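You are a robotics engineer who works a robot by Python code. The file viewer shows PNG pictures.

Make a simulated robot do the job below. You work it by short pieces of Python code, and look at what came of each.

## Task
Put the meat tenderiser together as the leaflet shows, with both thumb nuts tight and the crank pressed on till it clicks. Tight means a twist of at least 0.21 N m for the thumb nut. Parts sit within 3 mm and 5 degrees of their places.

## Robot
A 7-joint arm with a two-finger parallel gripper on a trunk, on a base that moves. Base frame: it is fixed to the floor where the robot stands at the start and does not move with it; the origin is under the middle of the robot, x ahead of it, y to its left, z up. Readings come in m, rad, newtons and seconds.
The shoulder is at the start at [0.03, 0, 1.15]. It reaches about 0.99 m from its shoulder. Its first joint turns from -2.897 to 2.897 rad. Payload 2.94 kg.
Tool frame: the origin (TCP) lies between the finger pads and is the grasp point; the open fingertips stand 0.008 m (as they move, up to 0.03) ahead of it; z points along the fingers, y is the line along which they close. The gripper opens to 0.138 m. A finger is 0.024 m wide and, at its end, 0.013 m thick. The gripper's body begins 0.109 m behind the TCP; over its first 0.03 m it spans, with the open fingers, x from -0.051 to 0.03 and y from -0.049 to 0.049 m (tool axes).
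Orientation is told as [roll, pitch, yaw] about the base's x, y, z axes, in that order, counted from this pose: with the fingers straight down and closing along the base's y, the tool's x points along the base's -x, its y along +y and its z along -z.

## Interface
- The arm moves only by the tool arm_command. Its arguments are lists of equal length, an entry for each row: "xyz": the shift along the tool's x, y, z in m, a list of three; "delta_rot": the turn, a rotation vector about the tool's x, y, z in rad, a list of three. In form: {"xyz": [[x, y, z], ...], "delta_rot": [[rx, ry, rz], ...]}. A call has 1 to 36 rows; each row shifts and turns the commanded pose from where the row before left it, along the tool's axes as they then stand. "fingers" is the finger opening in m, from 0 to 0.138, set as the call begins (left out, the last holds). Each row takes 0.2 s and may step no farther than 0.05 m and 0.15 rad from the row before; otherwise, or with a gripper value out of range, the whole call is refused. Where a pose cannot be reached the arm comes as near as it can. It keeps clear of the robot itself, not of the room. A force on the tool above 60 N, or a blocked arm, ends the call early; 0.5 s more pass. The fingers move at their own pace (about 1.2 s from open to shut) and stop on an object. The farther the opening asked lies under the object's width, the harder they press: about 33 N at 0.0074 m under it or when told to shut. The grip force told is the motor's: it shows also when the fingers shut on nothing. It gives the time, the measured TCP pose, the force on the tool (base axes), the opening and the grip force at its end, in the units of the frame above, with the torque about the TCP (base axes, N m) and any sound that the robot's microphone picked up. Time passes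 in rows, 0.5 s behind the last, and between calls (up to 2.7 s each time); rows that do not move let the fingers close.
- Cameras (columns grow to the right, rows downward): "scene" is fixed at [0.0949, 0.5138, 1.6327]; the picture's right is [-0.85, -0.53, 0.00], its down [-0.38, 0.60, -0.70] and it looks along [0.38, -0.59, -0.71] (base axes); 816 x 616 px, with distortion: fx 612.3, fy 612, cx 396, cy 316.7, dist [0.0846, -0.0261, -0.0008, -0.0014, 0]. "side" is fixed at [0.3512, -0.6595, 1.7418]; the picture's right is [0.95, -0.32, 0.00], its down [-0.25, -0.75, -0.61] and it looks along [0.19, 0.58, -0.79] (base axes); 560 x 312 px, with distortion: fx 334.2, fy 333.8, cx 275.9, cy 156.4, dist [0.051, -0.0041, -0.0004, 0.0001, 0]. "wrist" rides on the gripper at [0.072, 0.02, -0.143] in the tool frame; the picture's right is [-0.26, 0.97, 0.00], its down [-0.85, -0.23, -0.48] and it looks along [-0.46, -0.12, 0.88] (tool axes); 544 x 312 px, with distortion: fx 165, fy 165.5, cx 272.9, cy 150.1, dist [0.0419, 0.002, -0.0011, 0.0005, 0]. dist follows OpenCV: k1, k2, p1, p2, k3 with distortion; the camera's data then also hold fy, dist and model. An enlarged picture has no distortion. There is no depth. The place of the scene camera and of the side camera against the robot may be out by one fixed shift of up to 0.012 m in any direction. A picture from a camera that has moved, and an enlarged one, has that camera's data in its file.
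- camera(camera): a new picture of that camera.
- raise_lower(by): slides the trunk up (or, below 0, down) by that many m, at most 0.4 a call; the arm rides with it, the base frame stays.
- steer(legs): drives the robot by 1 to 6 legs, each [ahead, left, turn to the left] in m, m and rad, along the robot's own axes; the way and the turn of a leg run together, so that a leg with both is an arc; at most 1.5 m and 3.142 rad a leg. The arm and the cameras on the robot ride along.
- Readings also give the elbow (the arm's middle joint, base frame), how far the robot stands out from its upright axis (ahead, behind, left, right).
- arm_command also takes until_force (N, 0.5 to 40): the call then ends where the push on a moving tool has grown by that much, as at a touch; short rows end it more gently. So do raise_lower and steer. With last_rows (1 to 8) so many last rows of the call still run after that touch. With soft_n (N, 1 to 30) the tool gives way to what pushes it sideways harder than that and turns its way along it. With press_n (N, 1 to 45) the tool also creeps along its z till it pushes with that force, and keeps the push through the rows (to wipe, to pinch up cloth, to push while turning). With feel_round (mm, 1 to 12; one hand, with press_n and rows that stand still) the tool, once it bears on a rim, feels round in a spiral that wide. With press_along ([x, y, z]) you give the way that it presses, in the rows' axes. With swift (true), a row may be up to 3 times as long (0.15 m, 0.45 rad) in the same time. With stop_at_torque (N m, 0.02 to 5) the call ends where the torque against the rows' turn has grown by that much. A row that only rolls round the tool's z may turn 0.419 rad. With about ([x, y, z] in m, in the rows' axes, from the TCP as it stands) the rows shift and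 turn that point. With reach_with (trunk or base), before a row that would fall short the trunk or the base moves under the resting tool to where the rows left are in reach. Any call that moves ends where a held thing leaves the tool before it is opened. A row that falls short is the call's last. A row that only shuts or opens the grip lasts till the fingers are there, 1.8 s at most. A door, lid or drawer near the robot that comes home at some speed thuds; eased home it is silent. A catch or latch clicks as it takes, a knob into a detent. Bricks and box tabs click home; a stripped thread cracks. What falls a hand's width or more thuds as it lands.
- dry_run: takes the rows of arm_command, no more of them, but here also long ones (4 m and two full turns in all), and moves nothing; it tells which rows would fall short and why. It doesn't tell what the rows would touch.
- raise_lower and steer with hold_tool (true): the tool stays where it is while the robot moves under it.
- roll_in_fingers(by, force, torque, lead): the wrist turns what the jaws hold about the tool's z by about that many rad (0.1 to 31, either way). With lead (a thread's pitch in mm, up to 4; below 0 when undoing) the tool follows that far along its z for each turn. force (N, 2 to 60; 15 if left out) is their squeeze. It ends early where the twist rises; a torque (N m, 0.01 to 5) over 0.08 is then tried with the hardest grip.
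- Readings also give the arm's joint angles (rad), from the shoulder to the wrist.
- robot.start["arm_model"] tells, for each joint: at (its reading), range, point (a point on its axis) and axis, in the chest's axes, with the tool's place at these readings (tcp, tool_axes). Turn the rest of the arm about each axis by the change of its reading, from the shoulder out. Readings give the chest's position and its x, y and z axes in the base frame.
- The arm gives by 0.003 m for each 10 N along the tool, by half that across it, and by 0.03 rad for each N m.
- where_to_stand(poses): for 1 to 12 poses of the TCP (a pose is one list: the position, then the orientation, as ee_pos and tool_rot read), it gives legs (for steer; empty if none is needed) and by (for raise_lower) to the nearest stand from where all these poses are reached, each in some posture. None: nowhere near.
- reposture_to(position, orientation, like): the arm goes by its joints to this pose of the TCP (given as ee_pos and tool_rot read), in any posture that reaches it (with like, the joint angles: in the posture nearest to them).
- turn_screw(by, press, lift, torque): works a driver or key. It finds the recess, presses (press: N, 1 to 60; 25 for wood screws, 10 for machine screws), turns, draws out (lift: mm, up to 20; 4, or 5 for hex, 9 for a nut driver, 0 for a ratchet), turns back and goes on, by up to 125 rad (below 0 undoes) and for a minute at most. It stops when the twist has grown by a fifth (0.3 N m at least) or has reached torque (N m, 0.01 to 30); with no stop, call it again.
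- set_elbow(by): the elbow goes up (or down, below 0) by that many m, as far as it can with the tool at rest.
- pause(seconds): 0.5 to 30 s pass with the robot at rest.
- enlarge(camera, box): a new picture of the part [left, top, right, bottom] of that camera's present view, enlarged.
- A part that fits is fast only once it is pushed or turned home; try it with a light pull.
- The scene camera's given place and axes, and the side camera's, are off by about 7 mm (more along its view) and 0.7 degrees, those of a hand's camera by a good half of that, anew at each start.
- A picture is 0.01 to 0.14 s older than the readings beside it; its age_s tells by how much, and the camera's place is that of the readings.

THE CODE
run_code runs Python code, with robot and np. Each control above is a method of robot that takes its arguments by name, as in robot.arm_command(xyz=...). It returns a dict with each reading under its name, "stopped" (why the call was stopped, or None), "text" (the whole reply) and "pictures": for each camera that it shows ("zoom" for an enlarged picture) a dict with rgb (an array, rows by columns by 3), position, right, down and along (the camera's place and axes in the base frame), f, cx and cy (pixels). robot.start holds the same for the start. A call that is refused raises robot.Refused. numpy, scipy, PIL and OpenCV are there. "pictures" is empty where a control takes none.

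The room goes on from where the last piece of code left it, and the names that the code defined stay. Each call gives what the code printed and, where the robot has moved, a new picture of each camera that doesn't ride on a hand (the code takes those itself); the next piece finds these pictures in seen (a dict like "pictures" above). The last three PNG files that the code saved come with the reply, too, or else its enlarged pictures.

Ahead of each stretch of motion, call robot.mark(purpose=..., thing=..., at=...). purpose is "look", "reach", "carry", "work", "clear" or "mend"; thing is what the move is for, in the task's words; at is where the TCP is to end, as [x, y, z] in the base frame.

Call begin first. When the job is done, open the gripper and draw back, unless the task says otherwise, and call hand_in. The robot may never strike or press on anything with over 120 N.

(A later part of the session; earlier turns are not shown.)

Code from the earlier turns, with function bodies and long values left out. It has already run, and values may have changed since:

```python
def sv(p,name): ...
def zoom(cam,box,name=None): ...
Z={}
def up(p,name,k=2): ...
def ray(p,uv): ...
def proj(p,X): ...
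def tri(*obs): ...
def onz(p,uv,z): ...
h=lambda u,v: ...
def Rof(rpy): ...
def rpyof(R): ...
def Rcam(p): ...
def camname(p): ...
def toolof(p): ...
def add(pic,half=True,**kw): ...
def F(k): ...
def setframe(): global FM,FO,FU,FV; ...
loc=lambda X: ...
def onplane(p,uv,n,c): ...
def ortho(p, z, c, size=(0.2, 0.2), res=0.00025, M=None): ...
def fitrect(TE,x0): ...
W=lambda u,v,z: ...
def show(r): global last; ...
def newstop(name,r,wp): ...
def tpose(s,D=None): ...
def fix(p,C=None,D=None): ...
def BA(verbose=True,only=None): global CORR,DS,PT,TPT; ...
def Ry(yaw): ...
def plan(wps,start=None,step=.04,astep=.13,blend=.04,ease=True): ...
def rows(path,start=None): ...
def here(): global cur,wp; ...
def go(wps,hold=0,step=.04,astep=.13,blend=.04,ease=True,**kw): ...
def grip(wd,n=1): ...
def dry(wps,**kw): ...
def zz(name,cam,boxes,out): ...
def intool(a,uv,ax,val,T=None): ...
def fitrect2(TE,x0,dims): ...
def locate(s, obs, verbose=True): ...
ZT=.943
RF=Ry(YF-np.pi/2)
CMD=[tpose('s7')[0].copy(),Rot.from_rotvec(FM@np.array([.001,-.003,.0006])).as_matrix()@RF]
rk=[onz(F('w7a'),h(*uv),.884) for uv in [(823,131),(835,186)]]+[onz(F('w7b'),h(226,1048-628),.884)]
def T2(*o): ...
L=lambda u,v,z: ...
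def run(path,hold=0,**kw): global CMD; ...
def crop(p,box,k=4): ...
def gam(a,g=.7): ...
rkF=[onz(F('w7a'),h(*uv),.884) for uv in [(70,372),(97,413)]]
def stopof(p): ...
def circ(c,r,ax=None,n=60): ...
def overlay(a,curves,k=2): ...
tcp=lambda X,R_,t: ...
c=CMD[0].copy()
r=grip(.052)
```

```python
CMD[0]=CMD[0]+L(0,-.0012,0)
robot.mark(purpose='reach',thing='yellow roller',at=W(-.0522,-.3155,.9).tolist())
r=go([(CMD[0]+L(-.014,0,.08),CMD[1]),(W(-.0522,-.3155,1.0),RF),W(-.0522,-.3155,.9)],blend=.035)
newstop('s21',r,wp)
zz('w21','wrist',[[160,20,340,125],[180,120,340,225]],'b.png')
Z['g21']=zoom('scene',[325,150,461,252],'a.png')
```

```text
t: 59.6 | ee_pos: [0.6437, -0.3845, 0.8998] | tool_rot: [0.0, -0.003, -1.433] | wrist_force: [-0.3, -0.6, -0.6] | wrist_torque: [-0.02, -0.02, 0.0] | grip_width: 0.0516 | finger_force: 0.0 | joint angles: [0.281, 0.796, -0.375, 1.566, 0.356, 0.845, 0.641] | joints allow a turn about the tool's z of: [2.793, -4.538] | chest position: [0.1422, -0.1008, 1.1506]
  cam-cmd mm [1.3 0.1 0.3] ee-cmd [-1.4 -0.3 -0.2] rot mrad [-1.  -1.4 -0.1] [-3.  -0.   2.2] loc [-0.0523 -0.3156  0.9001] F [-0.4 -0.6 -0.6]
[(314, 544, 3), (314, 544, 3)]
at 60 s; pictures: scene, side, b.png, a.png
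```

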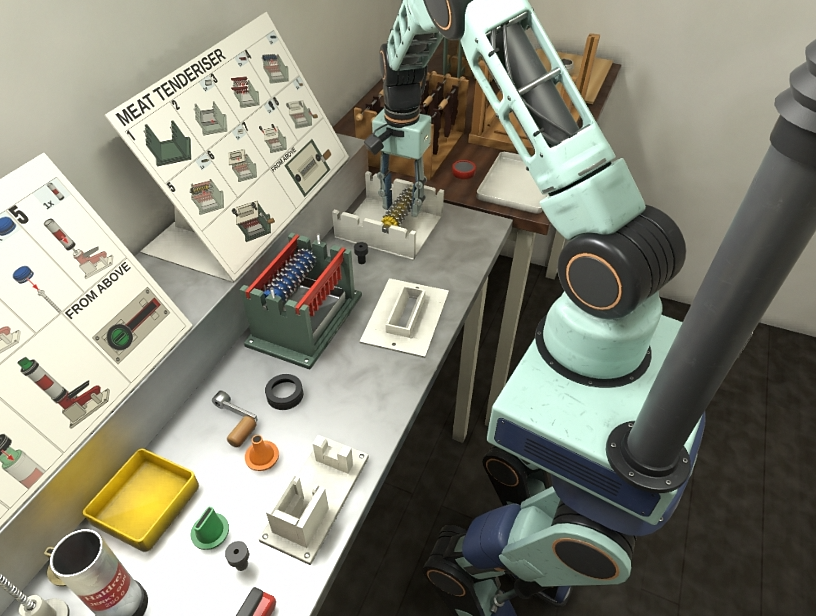

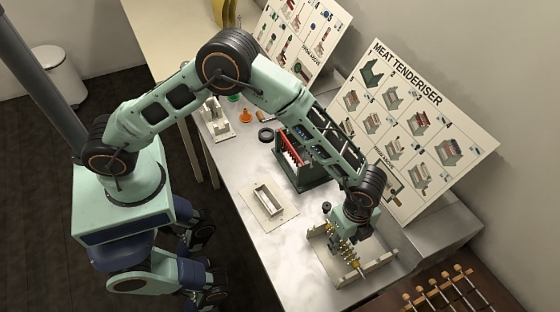

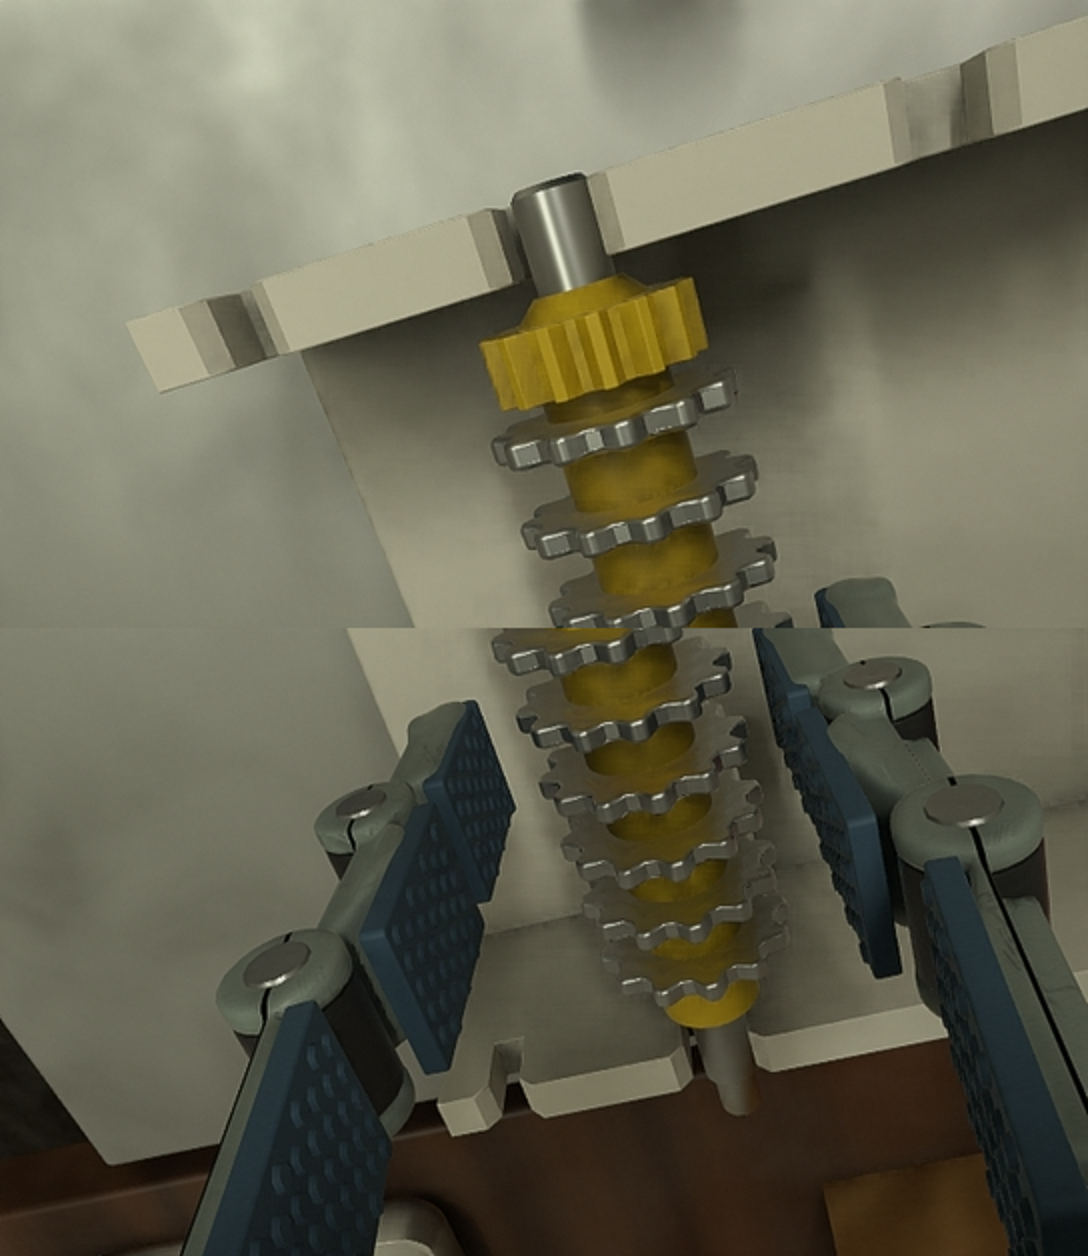

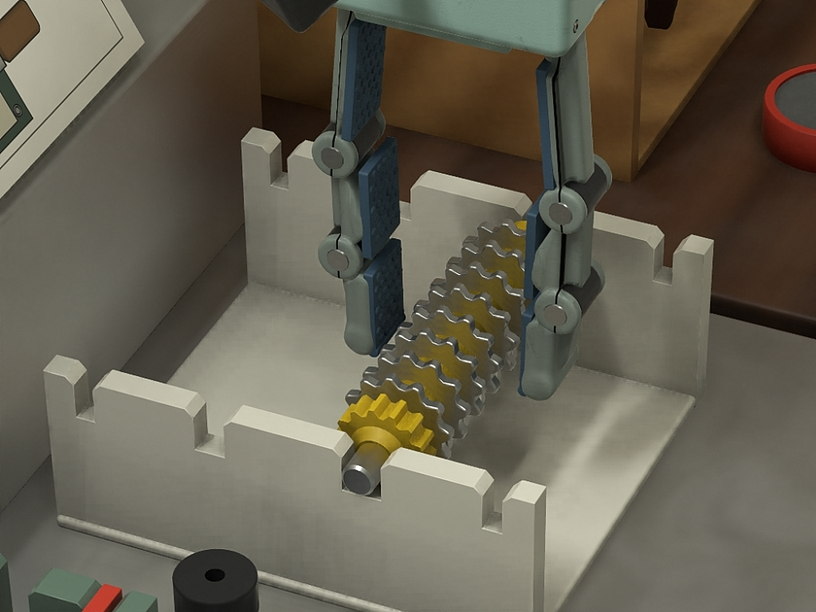

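```python
locate('s21',[('w21a',rkF[0],h(126,323)),('w21a',rkF[1],h(160,392)),('w21b',rk[2],h(452,1137-628))])
P_,R_=tpose('s21')
print('tip',loc(onplane(F('g21'),(377,356),FV,P_+FV*.012)),loc(onplane(F('g21'),(519,394),FV,P_+FV*.012)))
print([loc(onz(F('w21a'),h(*uv),z)) for uv,z in [((511,200),.8738),((588,180),.8738),((537,295),.8738),((613,272),.8738),((548,184),.879),((570,289),.879)]])
yT=R_.T@(W(-.0522,-.3156,.8738)-P_); print(yT)
```

```text
tool [-0.0527 -0.3158  0.9001] tilt mrad [-1.7 -0.7  1.7] -cmd [-0.5 -0.3  0.1] res mm [ 0.   0.1 -0.3  0.1  0.2 -0.1]
tip [-0.027  -0.3038  0.8706] [-0.0802 -0.3038  0.8703]
[array([-0.0579, -0.234 ,  0.8738]), array([-0.0464, -0.2345,  0.8738]), array([-0.0583, -0.2467,  0.8738]), array([-0.0464, -0.2467,  0.8738]), array([-0.0516, -0.2338,  0.879 ]), array([-0.0527, -0.2471,  0.879 ])]
[0.0002 0.0005 0.0263]
at 60 s; pictures: none, as the robot has not moved
```

```python
r=grip(.028)
if r['grip_width']>.036:
    yT[1]=0
    robot.mark(purpose='carry',thing='yellow roller',at=tcp(W(-.017,0,.947),RF,yT).tolist())
    r=go([tcp(W(-.0522,-.3156,.92),RF,yT),tcp(W(-.05,-.30,1.0),RF,yT),tcp(W(-.017,0,1.003),RF,yT),tcp(W(-.017,0,.966),RF,yT)],blend=.03,step=.032)
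    newstop('s22',r,wp); Z['w22']=wp
    zz('w22','wrist',[[160,10,360,125],[170,130,360,235]],'b.png')
    Z['g22']=zoom('scene',[232,215,368,317],'a.png')
    Z['g22_s']=zoom('side',[260,115,355,175]); up(Z['g22_s'],'c.png')
```

```text
t: 60.4 | ee_pos: [0.6441, -0.3847, 0.9003] | tool_rot: [0.002, -0.005, -1.433] | wrist_force: [0.9, 0.0, 0.3] | mean force: [-0.01, 0.11, -0.03] | wrist_torque: [0.03, -0.02, 0.01] | grip_width: 0.0387 | finger_force: 32.9 | joint angles: [0.281, 0.794, -0.375, 1.567, 0.356, 0.845, 0.641] | joints allow a turn about the tool's z of: [2.793, -4.538] | chest position: [0.1421, -0.1007, 1.1506]
  cam-cmd mm [1.5 0.2 0.9] ee-cmd [-1.1 -0.6  0.3] rot mrad [-1.7 -3.   0.1] [-5.  -2.   2.2] loc [-0.052  -0.3157  0.9006] F [ 0.9 -0.1  0.3]
t: 64.2 | ee_pos: [0.6354, -0.0688, 0.9934] | tool_rot: [-0.001, 0.004, -1.432] | wrist_force: [-0.6, 0.3, -3.1] | wrist_torque: [-0.04, 0.02, -0.01] | grip_width: 0.0387 | finger_force: 32.5 | joint angles: [-0.353, 0.435, -0.349, 1.864, 0.19, 0.874, 1.342] | joints allow a turn about the tool's z of: [2.443, -5.411] | chest position: [0.1423, -0.1007, 1.1506]
  cam-cmd mm [-1.2 -0.8  0.6] ee-cmd [-2.2 -1.7  1.1] rot mrad [ 2.1 -1.   1.4] [4.  1.  3.2] loc [-0.0187 -0.0015  0.9932] F [-0.6  0.4 -3.1]
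[(314, 544, 3), (314, 544, 3)]
at 65 s; pictures: scene, side, b.png, a.png, c.png
```

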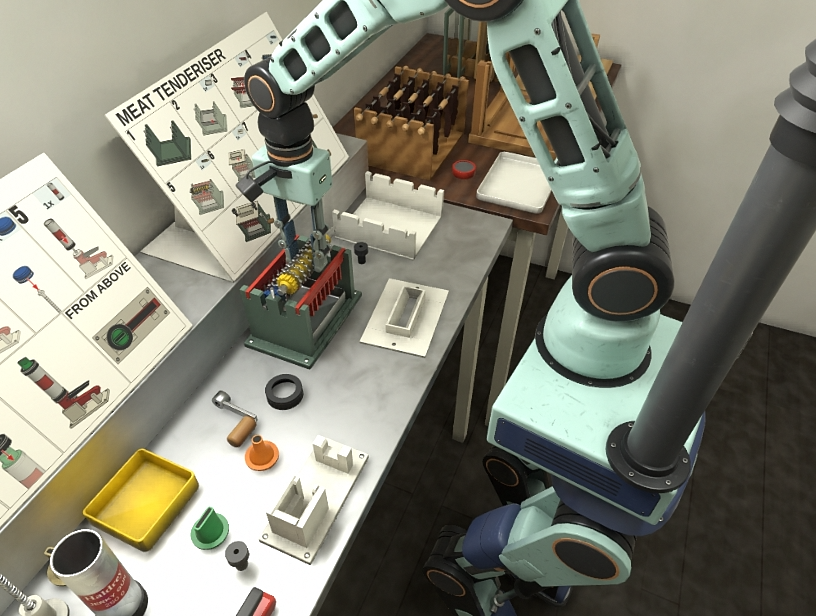

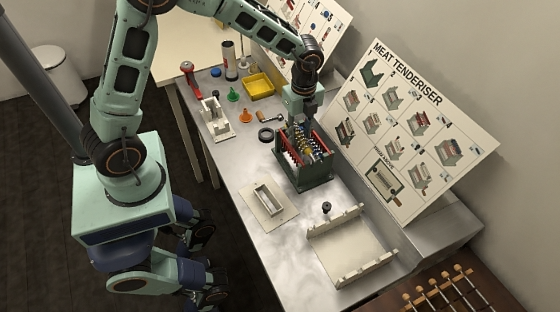

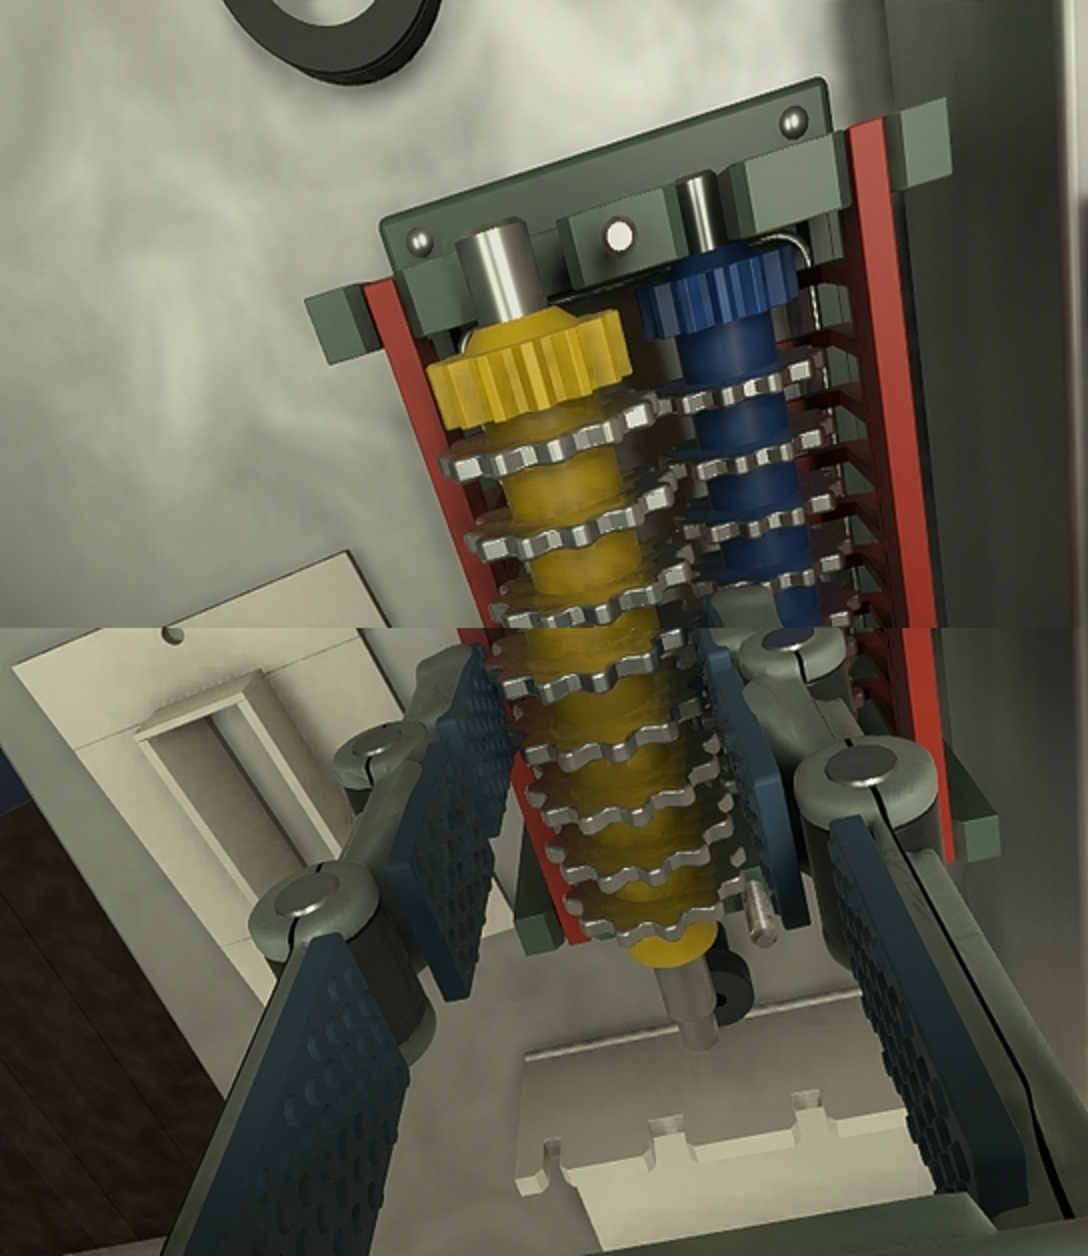

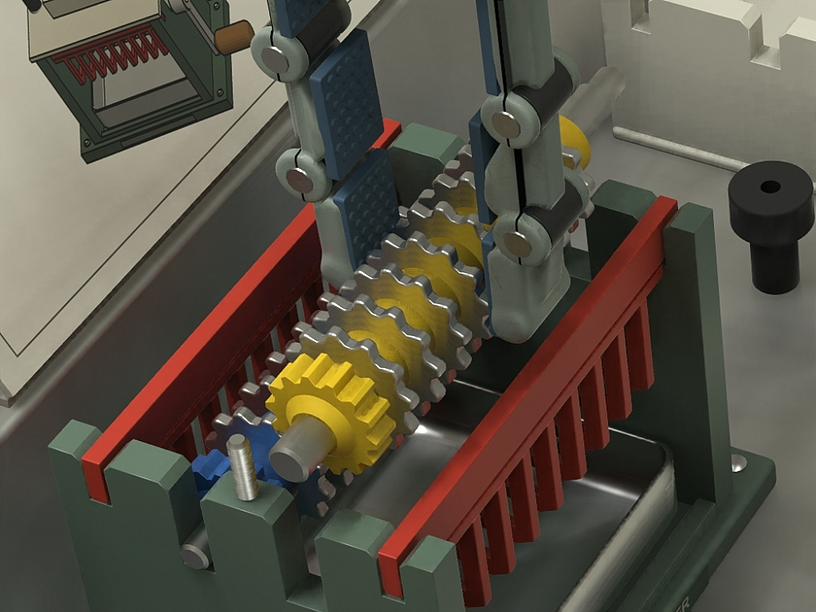

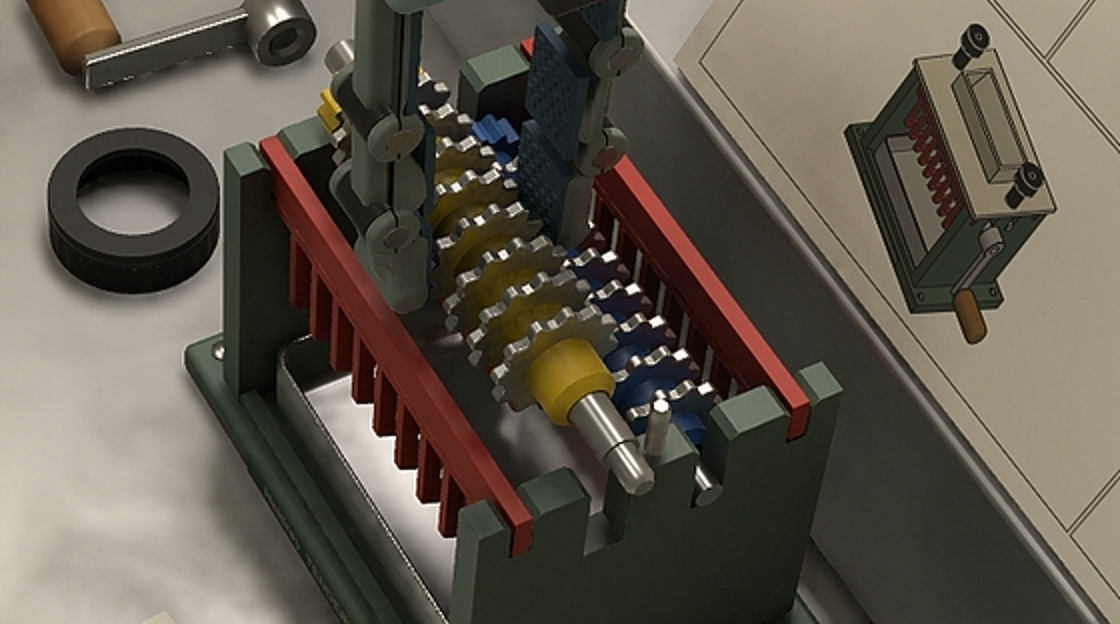

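```python
locate('s22',[('w22a',W(-.06,.081,ZT),h(303,299)),('w22a',W(-.06,.069,ZT),h(327,366)),('w22a',W(.06,.081,ZT),h(946,97)),('w22a',W(.06,.069,ZT),h(951,175)),('w22a',PT['studL'],h(620,236)),('w22a',PT['scrFL'],h(419,243)),('w22a',PT['scrBL'],h(793,123)),('w22b',W(-.06,-.069,ZT),h(513,921-628)),('w22b',W(-.06,-.081,ZT),h(525,955-628)),('w22b',W(.06,-.069,ZT),h(998,815-628)),('w22b',W(.06,-.081,ZT),h(1000,855-628)),('w22b',PT['studR'],h(766,939-628))])
P_,R_=tpose('s22')
for s in (.0815,0,-.0815): print(loc(P_+R_@(yT+[s,0,0])))
zc=(P_+R_@yT)[2]
print('Y',[loc(onz(F('w22a'),h(*uv),z)) for uv,z in [((455,243),zc),((526,223),zc),((490,228),zc+.005),((508,320),zc+.0055)]])
print('YR',[loc(onz(F('w22b'),h(uv[0],uv[1]-628),zc)) for uv in [(660,990),(712,985),(682,1035),(717,1030)]])
print('B',[loc(onz(F('w22a'),h(*uv),z)) for uv,z in [((676,184),.9175),((716,174),.9175),((695,176),.9215),((706,251),.9215),((740,392),.9375)]])
print('L end',loc(onplane(F('g22'),(286,467),FV,W(0,.0795,0))),'tip',loc(onz(F('g22_s'),h(642,486),zc)))
T2(('g22_s',h(642,486)),('w22b',h(701,1043-628)))
```

```text
tool [-0.0194 -0.0006  0.9928] tilt mrad [ 2.2 -0.7  1.2] -cmd [-2.4 -0.3  0.5] res mm [-0.2 -0.1  0.2 -0.2 -0.1 -0.3  0.1 -0.1 -0.2  0.1  0.2  0.1  0.5  0.5 -0.4 -0.2  0.1  0.3 -0.2 -0.3  0.1 -0.1 -0.4  0.2]
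[-0.0194  0.0812  0.9667]
[-0.0193 -0.0003  0.9665]
[-0.0192 -0.0818  0.9663]
Y [array([-0.0258,  0.0808,  0.9665]), array([-0.0139,  0.0805,  0.9665]), array([-0.0191,  0.081 ,  0.9715]), array([-0.0204,  0.068 ,  0.972 ])]
YR [array([-0.0258, -0.0801,  0.9665]), array([-0.0139, -0.0817,  0.9665]), array([-0.024 , -0.0951,  0.9665]), array([-0.0156, -0.0957,  0.9665])]
B [array([0.0141, 0.0816, 0.9175]), array([0.0223, 0.0812, 0.9175]), array([0.0177, 0.0817, 0.9215]), array([0.0171, 0.0685, 0.9215]), array([0.0169, 0.0424, 0.9375])]
L end [-0.0179  0.0795  0.964 ] tip [-0.0204 -0.099   0.9665]
[-0.0202 -0.0989  0.9664] [0.1, 0.1]
at 65 s; pictures: none, as the robot has not moved
```

```python
c=CMD[0].copy()
r=go([c+L(.002,.0004,-.005),c+L(.002,.0004,-.0197)],step=.004,blend=.002,ease=False,until_force=5)
newstop('s23',r,wp)
Z['g23']=zoom('scene',[232,215,368,317],'a.png')
Z['g23_s']=zoom('side',[260,115,355,175]); up(Z['g23_s'],'c.png')
zz('w23','wrist',[[160,10,360,125],[170,130,360,235]],'b.png')
```

```text
t: 67.4 | ee_pos: [0.6356, -0.0654, 0.9751] | tool_rot: [-0.002, 0.001, -1.435] | wrist_force: [-1.1, 0.2, -2.8] | wrist_torque: [-0.04, 0.04, -0.01] | grip_width: 0.0387 | finger_force: 32.7 | joint angles: [-0.349, 0.469, -0.34, 1.873, 0.206, 0.834, 1.337] | joints allow a turn about the tool's z of: [2.269, -5.411] | chest position: [0.1422, -0.1007, 1.1505] | stopped in row 6: the force on the tool changed by as much as was asked; the commanded pose now lies on the row's line, as far along as the tool got
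  cam-cmd mm [-2.5  1.3  1.2] ee-cmd [-3.5  1.3  2.5] rot mrad [ 3.4  3.2 -1.3] [1.  2.  0.2] loc [-0.018   0.0014  0.9745] F [-1.1  0.3 -2.8]
  CMD now [-0.015   0.0002  0.9745]
[(314, 544, 3), (314, 544, 3)]
at 68 s; pictures: scene, side, a.png, c.png, b.png
```

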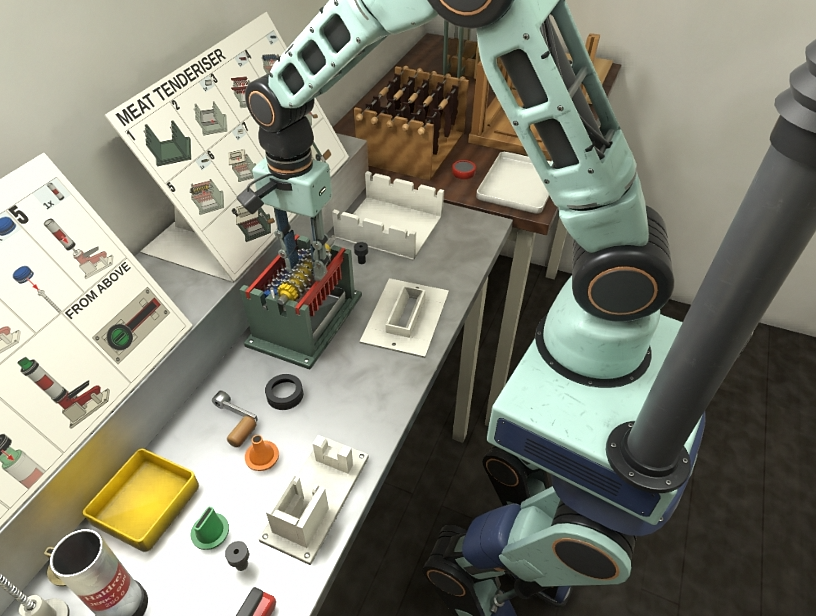

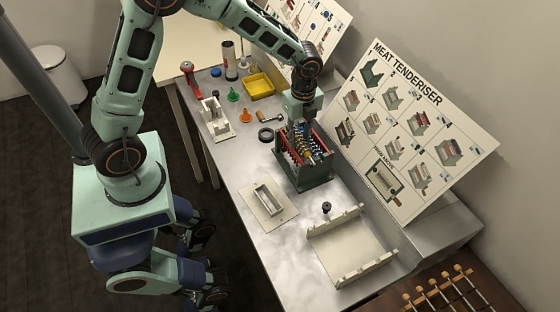

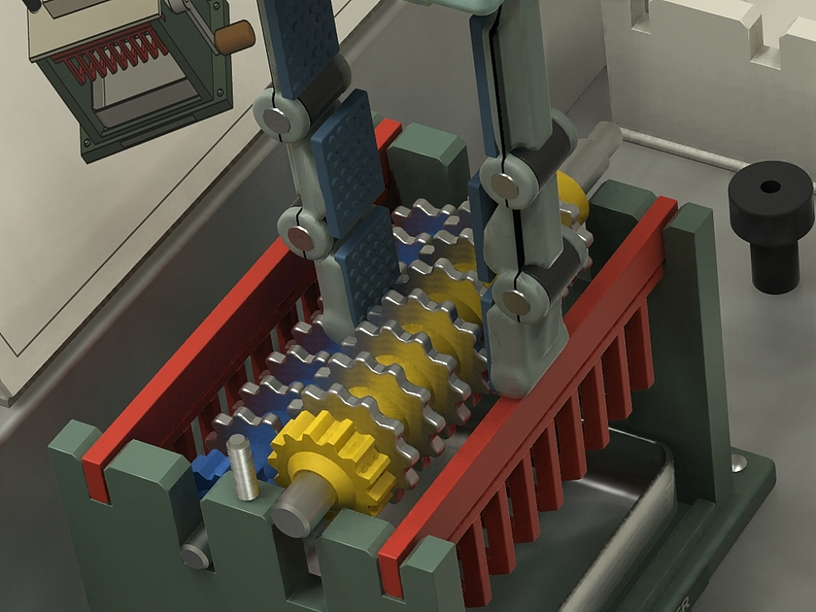

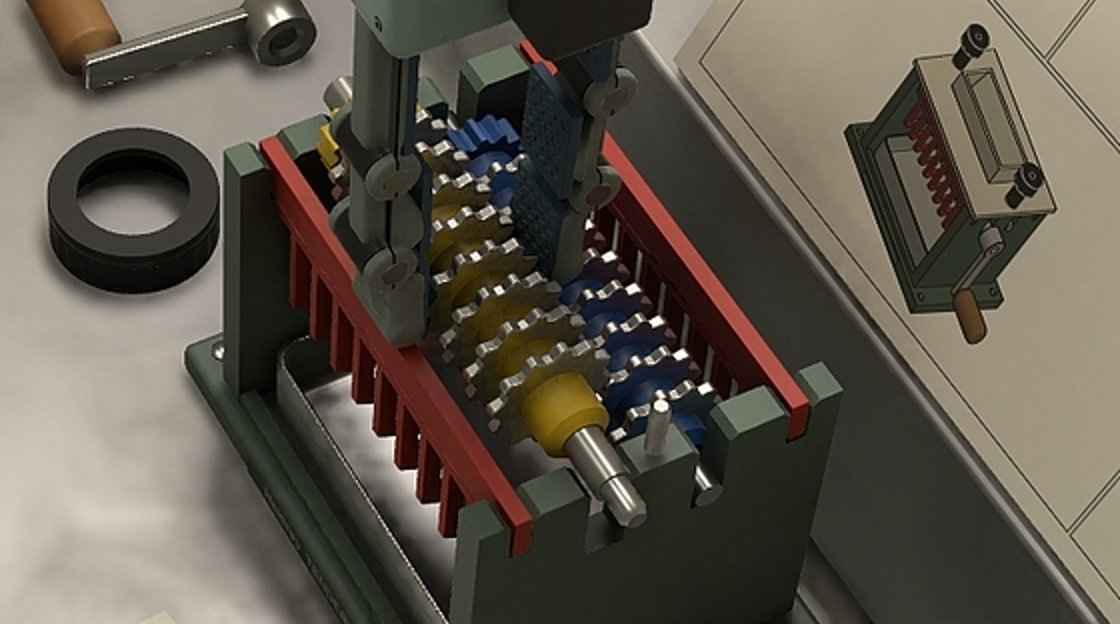

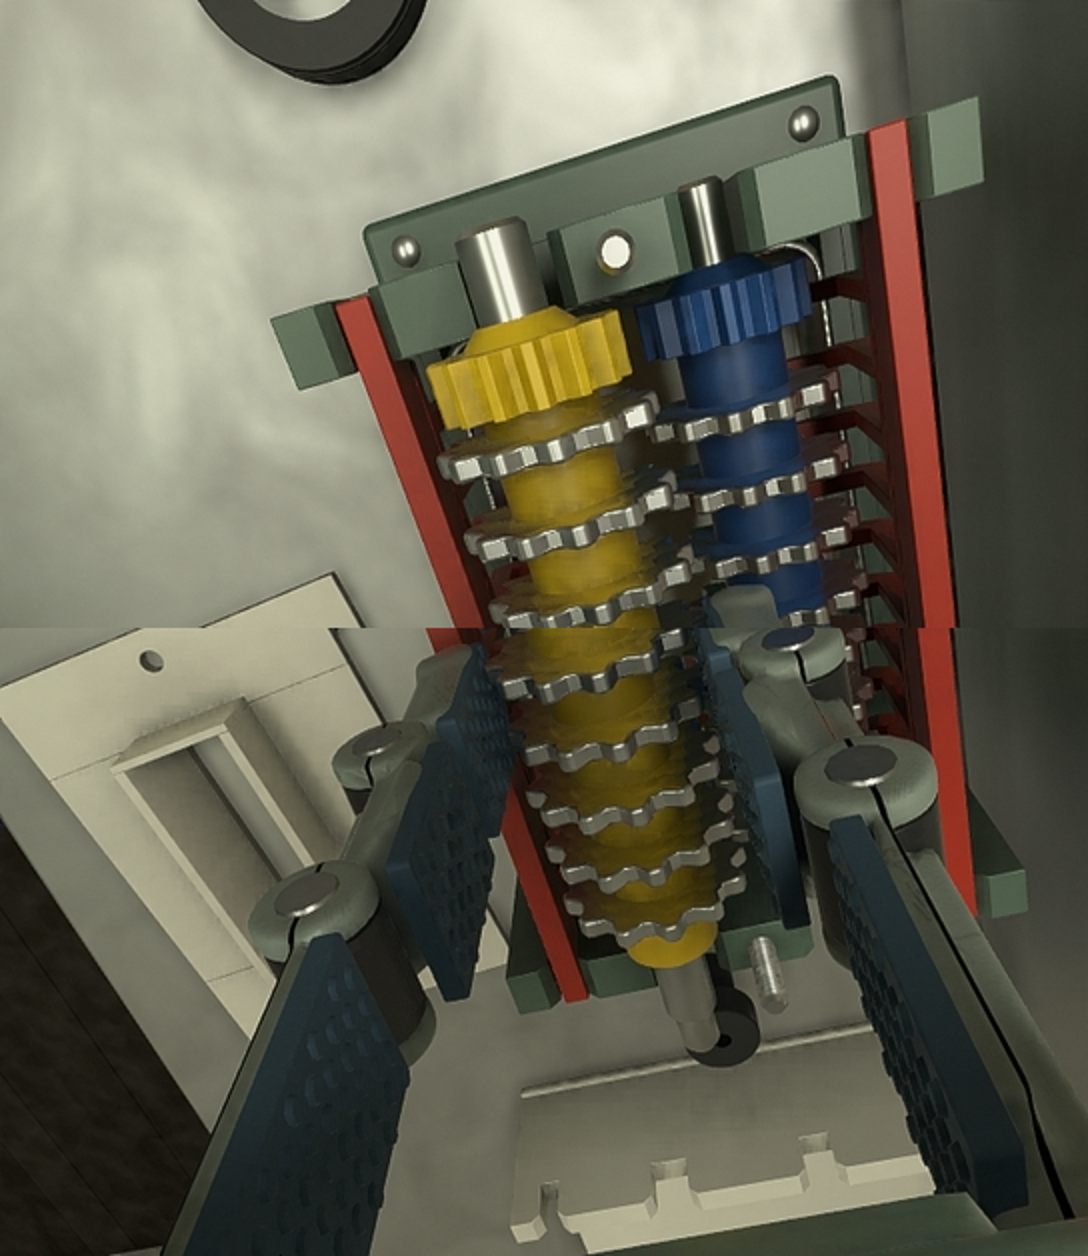

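```python
locate('s23',[('w23a',W(-.06,.081,ZT),h(270,320)),('w23a',W(-.06,.069,ZT),h(296,391)),('w23a',W(.06,.081,ZT),h(978,96)),('w23a',W(.06,.069,ZT),h(983,181)),('w23a',PT['studL'],h(615,252)),('w23a',PT['scrFL'],h(405,251)),('w23a',PT['scrBL'],h(804,124)),('w23b',W(-.06,-.069,ZT),h(505,981-628)),('w23b',W(-.06,-.081,ZT),h(517,1014-628)),('w23b',W(.06,-.069,ZT),h(1025,868-628)),('w23b',W(.06,-.081,ZT),h(1028,910-628))])
P_,R_=tpose('s23'); zc=(P_+R_@yT)[2]
print('Y',[loc(onz(F('w23a'),h(*uv),z)) for uv,z in [((455,243),zc),((526,223),zc),((490,228),zc+.005),((508,320),zc+.0055)]])
print('YR',[loc(onz(F('w23b'),h(uv[0],uv[1]-628),zc)) for uv in [(660,990),(712,985)]])
```

```text
tool [-0.018   0.0016  0.974 ] tilt mrad [ 1.3  1.9 -0.6] -cmd [-3.   1.4 -0.5] res mm [-0.5 -0.2  0.1 -0.  -0.1 -0.4  0.   0.1 -0.2  0.1  0.3  0.2  0.2  0.3 -0.2 -0.7  0.5  0.2 -0.   0.  -0.1  0.1]
Y [array([-0.0243,  0.083 ,  0.9477]), array([-0.0124,  0.0826,  0.9477]), array([-0.0177,  0.0832,  0.9527]), array([-0.019 ,  0.0702,  0.9532])]
YR [array([-0.0247, -0.078 ,  0.9477]), array([-0.0128, -0.0797,  0.9477])]
at 68 s; pictures: none, as the robot has not moved
```

```python
c=CMD[0].copy()
r=go([c+L(.0012,-.0012,-.0003),c+L(.0012,-.0012,-.0018)],step=.002,blend=.0005,ease=False)
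newstop('s24',r,wp)
Z['g24']=zoom('scene',[232,215,368,317],'a.png')
zz('w24','wrist',[[160,10,360,125]],'b.png')
```

```text
t: 68.9 | ee_pos: [0.6377, -0.0676, 0.9738] | tool_rot: [-0.002, 0.003, -1.435] | wrist_force: [1.8, 0.8, 1.8] | wrist_torque: [-0.01, 0.13, -0.04] | grip_width: 0.0387 | finger_force: 32.5 | joint angles: [-0.342, 0.476, -0.339, 1.864, 0.208, 0.838, 1.332] | joints allow a turn about the tool's z of: [2.269, -5.411] | chest position: [0.142, -0.1006, 1.1507]
  cam-cmd mm [-1.9 -0.2  1.6] ee-cmd [-3.   0.   1.1] rot mrad [ 2.3  1.4 -0.6] [3.  2.  0.2] loc [-0.0162 -0.0011  0.974 ] F [1.9 0.5 1.8]
[(314, 544, 3)]
at 69 s; pictures: scene, side, a.png, b.png
```

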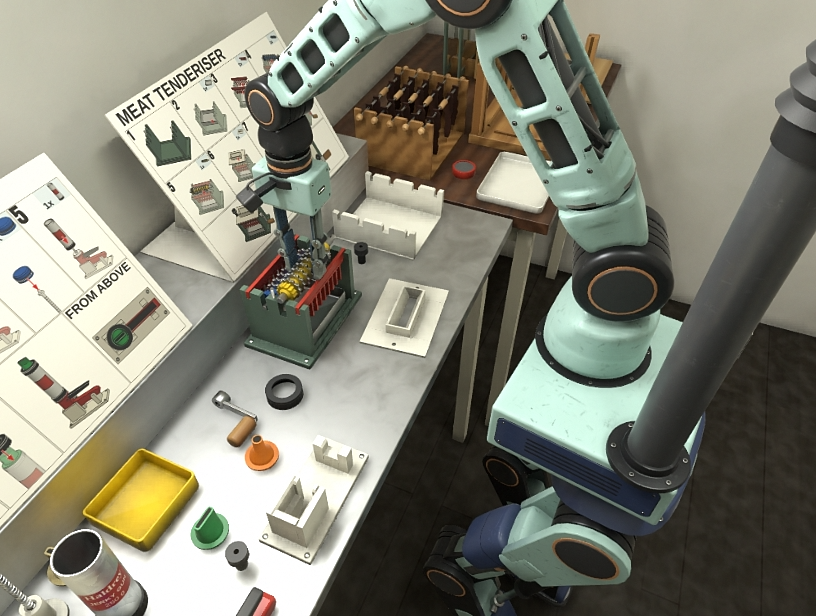

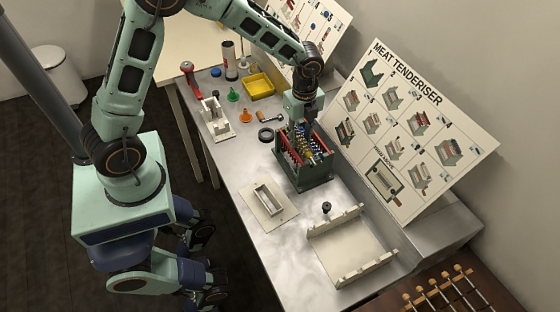

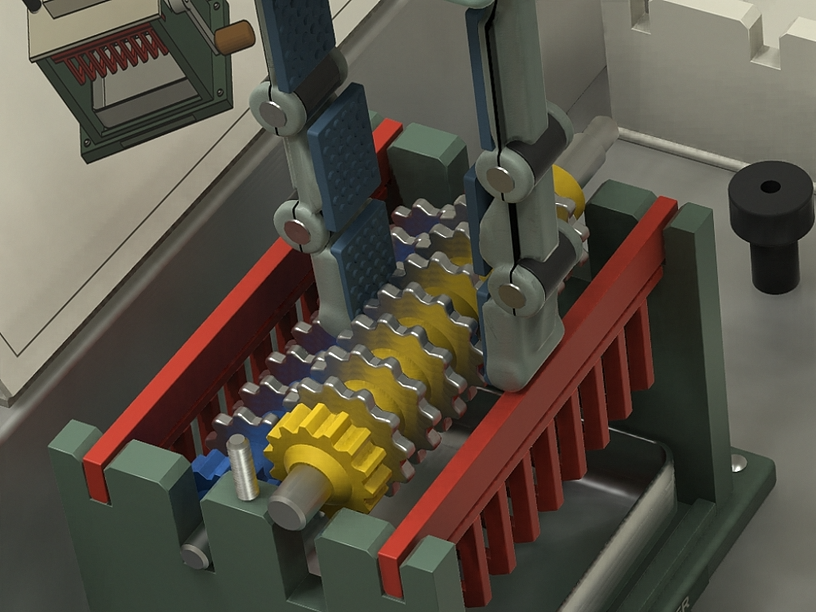

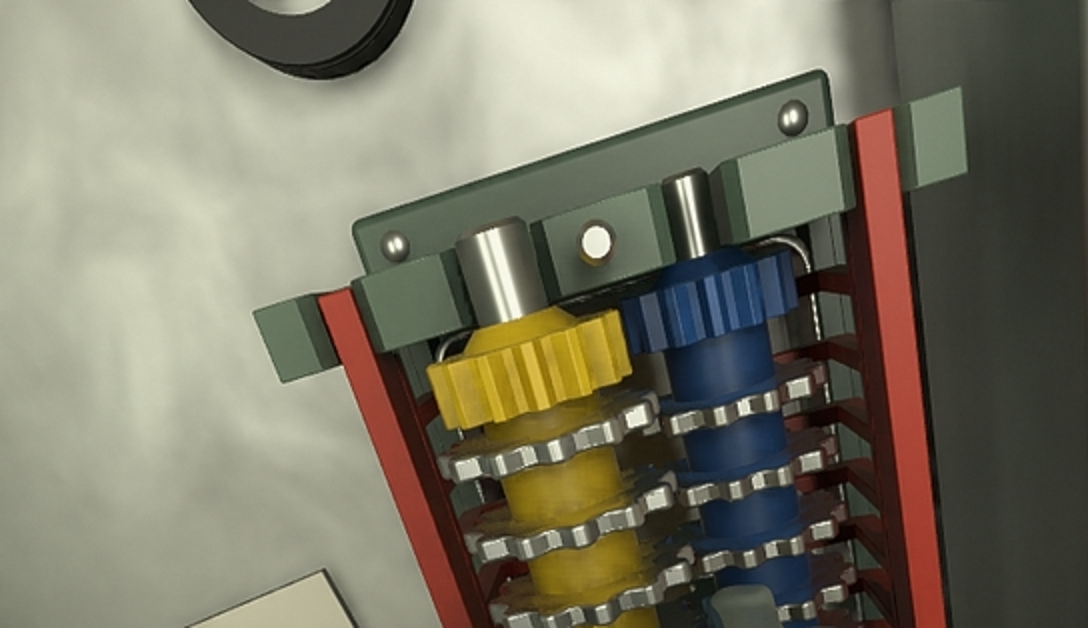

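```python
robot.mark(purpose='clear',thing='yellow roller',at=(CMD[0]+[0,0,.03]).tolist())
r=go([CMD[0]+L(0,0,.0015)],fingers=.043)
newstop('s25',r,wp)
Z['g25']=zoom('scene',[232,222,368,324],'a.png')
Z['g25_s']=zoom('side',[260,120,355,180]); up(Z['g25_s'],'c.png')
zz('w25','wrist',[[160,10,360,125],[170,130,360,235]],'b.png')
```

```text
t: 69.7 | ee_pos: [0.6394, -0.0695, 0.9748] | tool_rot: [-0.004, 0.001, -1.435] | wrist_force: [-0.2, -0.6, 1.1] | wrist_torque: [-0.02, 0.04, 0.03] | grip_width: 0.0426 | finger_force: 0.1 | joint angles: [-0.342, 0.475, -0.34, 1.868, 0.208, 0.838, 1.332] | joints allow a turn about the tool's z of: [2.269, -5.411] | chest position: [0.142, -0.1008, 1.1506]
  cam-cmd mm [-2.9 -0.4 -1.1] ee-cmd [-1.5 -2.1  0.6] rot mrad [ 4.   1.9 -1.8] [1.  4.  0.2] loc [-0.016  -0.0023  0.9739] F [-0.3 -0.6  1.1]
[(314, 544, 3), (314, 544, 3)]
at 70 s; pictures: scene, side, a.png, c.png, b.png
```

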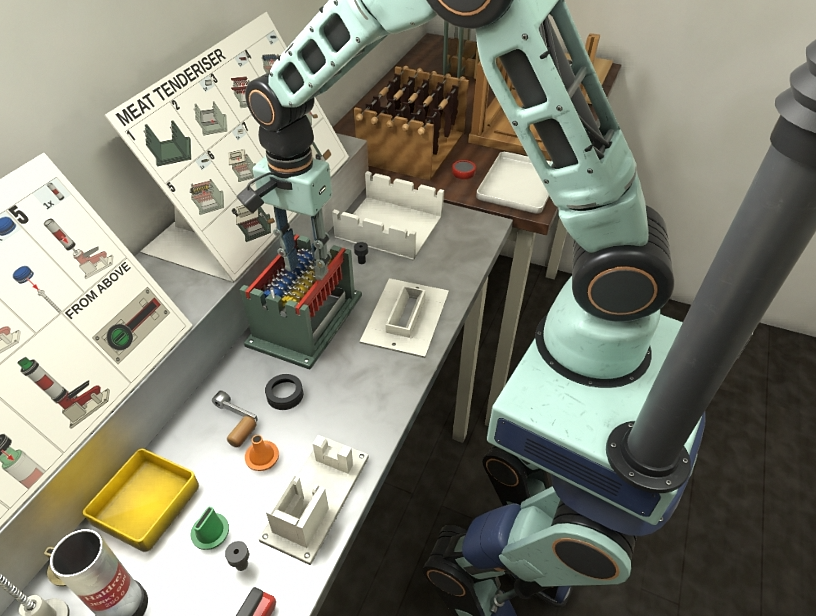

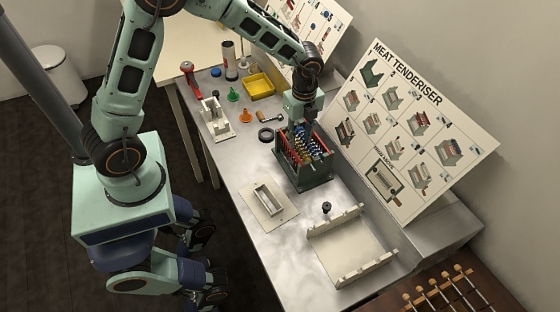

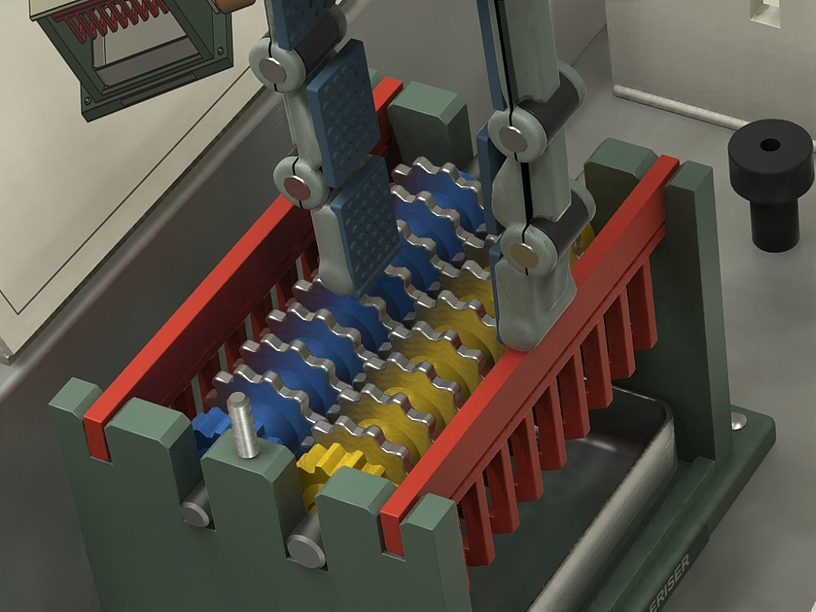

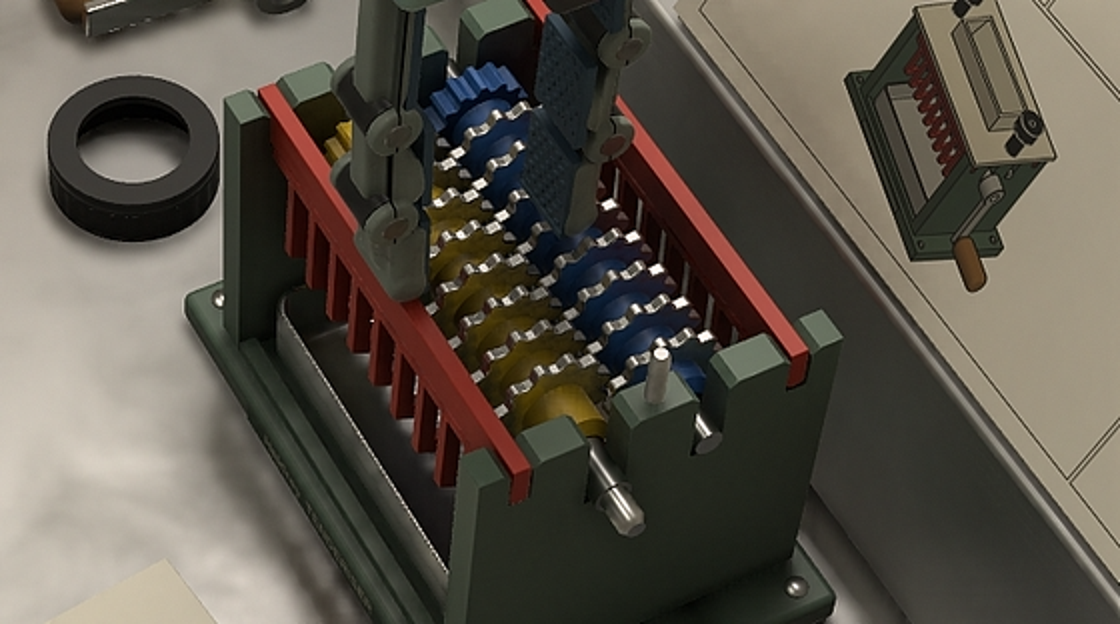

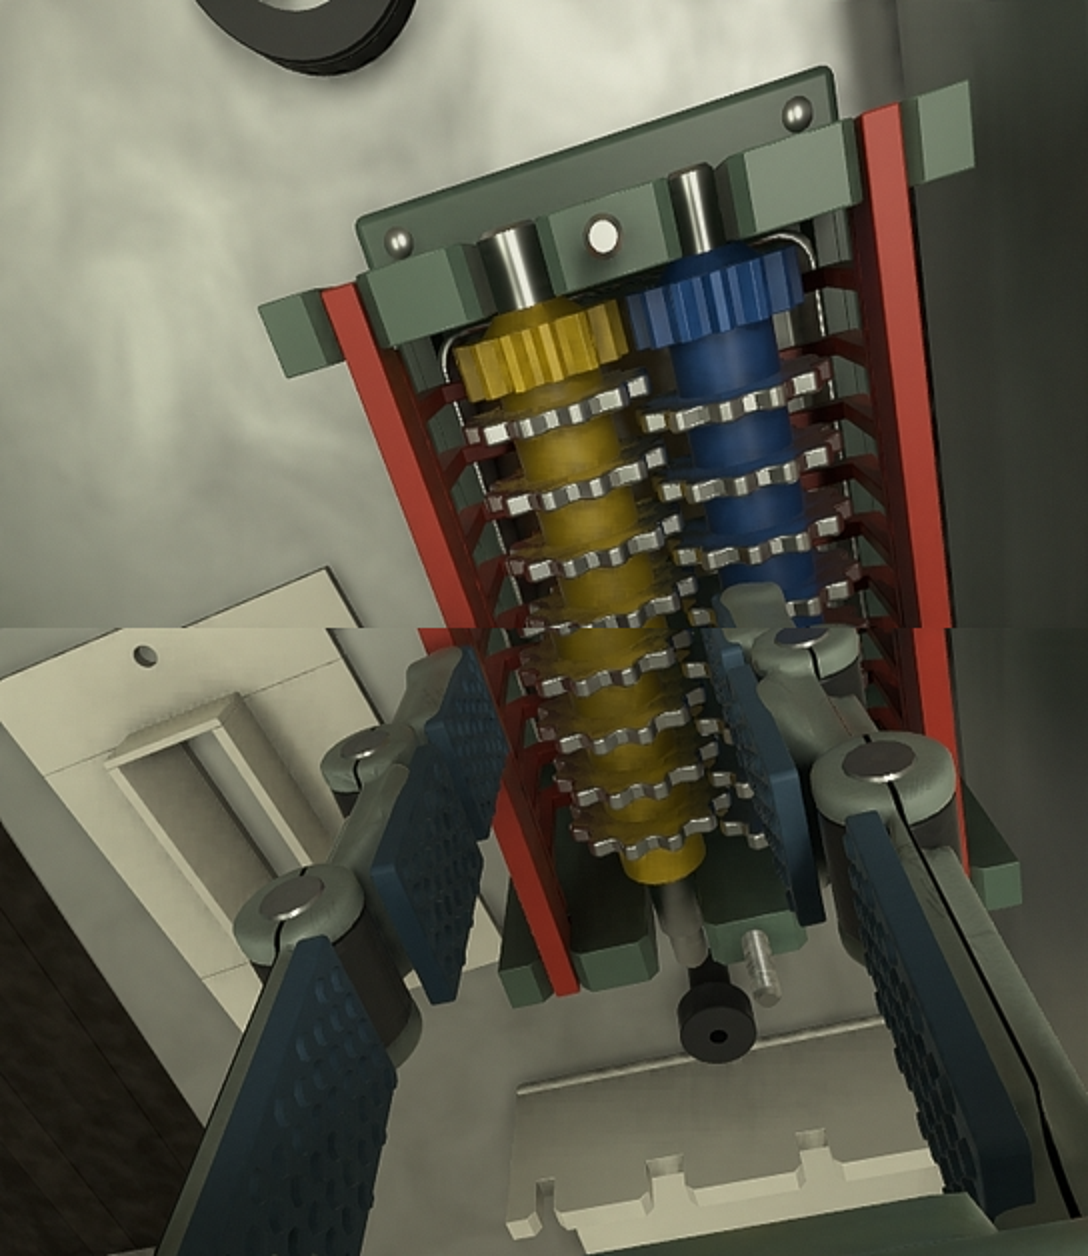

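```python
locate('s25',[('w25a',W(-.06,.081,ZT),h(257,307)),('w25a',W(-.06,.069,ZT),h(286,379)),('w25a',W(.06,.081,ZT),h(969,80)),('w25a',W(.06,.069,ZT),h(975,166)),('w25a',PT['studL'],h(603,236)),('w25a',PT['scrFL'],h(398,243)),('w25a',PT['scrBL'],h(797,114)),('w25b',W(-.06,-.069,ZT),h(498,973-628)),('w25b',W(-.06,-.081,ZT),h(511,1008-628)),('w25b',W(.06,-.069,ZT),h(1020,860-628)),('w25b',W(.06,-.081,ZT),h(1022,903-628)),('w25b',PT['nut1'],h(719,1037-628))])
print('L end',loc(onplane(F('g25'),(304,553),FV,W(0,.0805,0))), loc(onz(F('w25a'),h(506,227),.9225)))
stub=T2(('g25_s',h(634,528)),('w25b',h(692,958-628)))
print(loc(onz(F('g25_s'),h(634,528),.9178)))
cc=(PT['covholeL']+PT['covholeR'])/2; d=PT['covholeL']-PT['covholeR']; yc=np.arctan2(-d[0],d[1]); print(cc,np.mean([PT[k] for k in('chBL','chFL','chFR','chBR')],0),np.mean([PT[k] for k in('covBL','covFL','covFR','covBR')],0),yc,np.linalg.norm(d))
CMD[0]=CMD[0]+L(-.0018,-.0005,0)
RC=Ry(yc-np.pi/2)
robot.mark(purpose='reach',thing='cover',at=[cc[0],cc[1],.859])
r=go([(W(-.016,-.001,1.012),RF),(W(-.135,-.055,1.0),RC),([cc[0],cc[1],.92],RC),[cc[0],cc[1],.859]],blend=.03,fingers=.06)
r=grip(.032)
newstop('s26',r,wp)
zz('w26','wrist',[[160,10,380,135],[170,130,380,235]],'b.png')
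Z['g26']=zoom('scene',[335,260,471,362],'a.png')
```

```text
tool [-0.0169 -0.0008  0.974 ] tilt mrad [ 1.7  2.  -1. ] -cmd [-3.1  0.2 -0.2] res mm [-0.4 -0.2 -0.2 -0.1 -0.1 -0.5 -0.1  0.  -0.2  0.1  0.2  0.1  0.5  0.4 -0.4 -0.4  0.2  0.1 -0.1  0.1  0.1  0.   0.1 -0.1]
L end [-0.0164  0.0805  0.9165] [-0.0169  0.0818  0.9225]
[-0.0172 -0.0983  0.9182] [0.0, 0.0]
[-0.017  -0.098   0.9178]
[ 0.5031 -0.1679  0.8229] [ 0.5032 -0.169   0.8431] [ 0.5031 -0.1682  0.8228] 0.25653716629699097 0.1501175172137131
t: 72.8 | ee_pos: [0.5032, -0.1689, 0.8574] | tool_rot: [0.002, -0.001, -1.313] | wrist_force: [0.1, 0.4, -0.2] | wrist_torque: [0.04, -0.01, 0.0] | grip_width: 0.0598 | finger_force: 0.0 | joint angles: [-0.017, 0.503, -0.241, 2.346, 0.368, 0.325, 0.768] | joints allow a turn about the tool's z of: [2.967, -5.236] | chest position: [0.142, -0.1008, 1.1506]
  cam-cmd mm [ 1.2  0.2 -2.9] ee-cmd [-0.1 -1.  -1.6] rot mrad [ 2.5 -1.8 -1.9] [-0.8 -2.1  1.3] loc [-0.1631 -0.0827  0.8567] F [ 0.2  0.4 -0.2]
t: 73.5 | ee_pos: [0.5031, -0.1688, 0.8576] | tool_rot: [0.004, -0.001, -1.313] | wrist_force: [-1.0, 0.0, 0.6] | mean force: [-0.02, 0.0, -0.1] | wrist_torque: [0.03, 0.14, 0.01] | grip_width: 0.044 | finger_force: 32.7 | joint angles: [-0.017, 0.501, -0.241, 2.346, 0.368, 0.323, 0.768] | joints allow a turn about the tool's z of: [2.967, -5.236] | chest position: [0.142, -0.1007, 1.1506]
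  cam-cmd mm [ 1.1  0.2 -2.9] ee-cmd [-0.2 -0.8 -1.4] rot mrad [ 2.4 -2.2 -2.2] [-0.5 -4.1  1.3] loc [-0.1632 -0.0826  0.8569] F [-1.   0.1  0.6]
[(314, 544, 3), (314, 544, 3)]
at 74 s; pictures: scene, side, b.png, a.png
```

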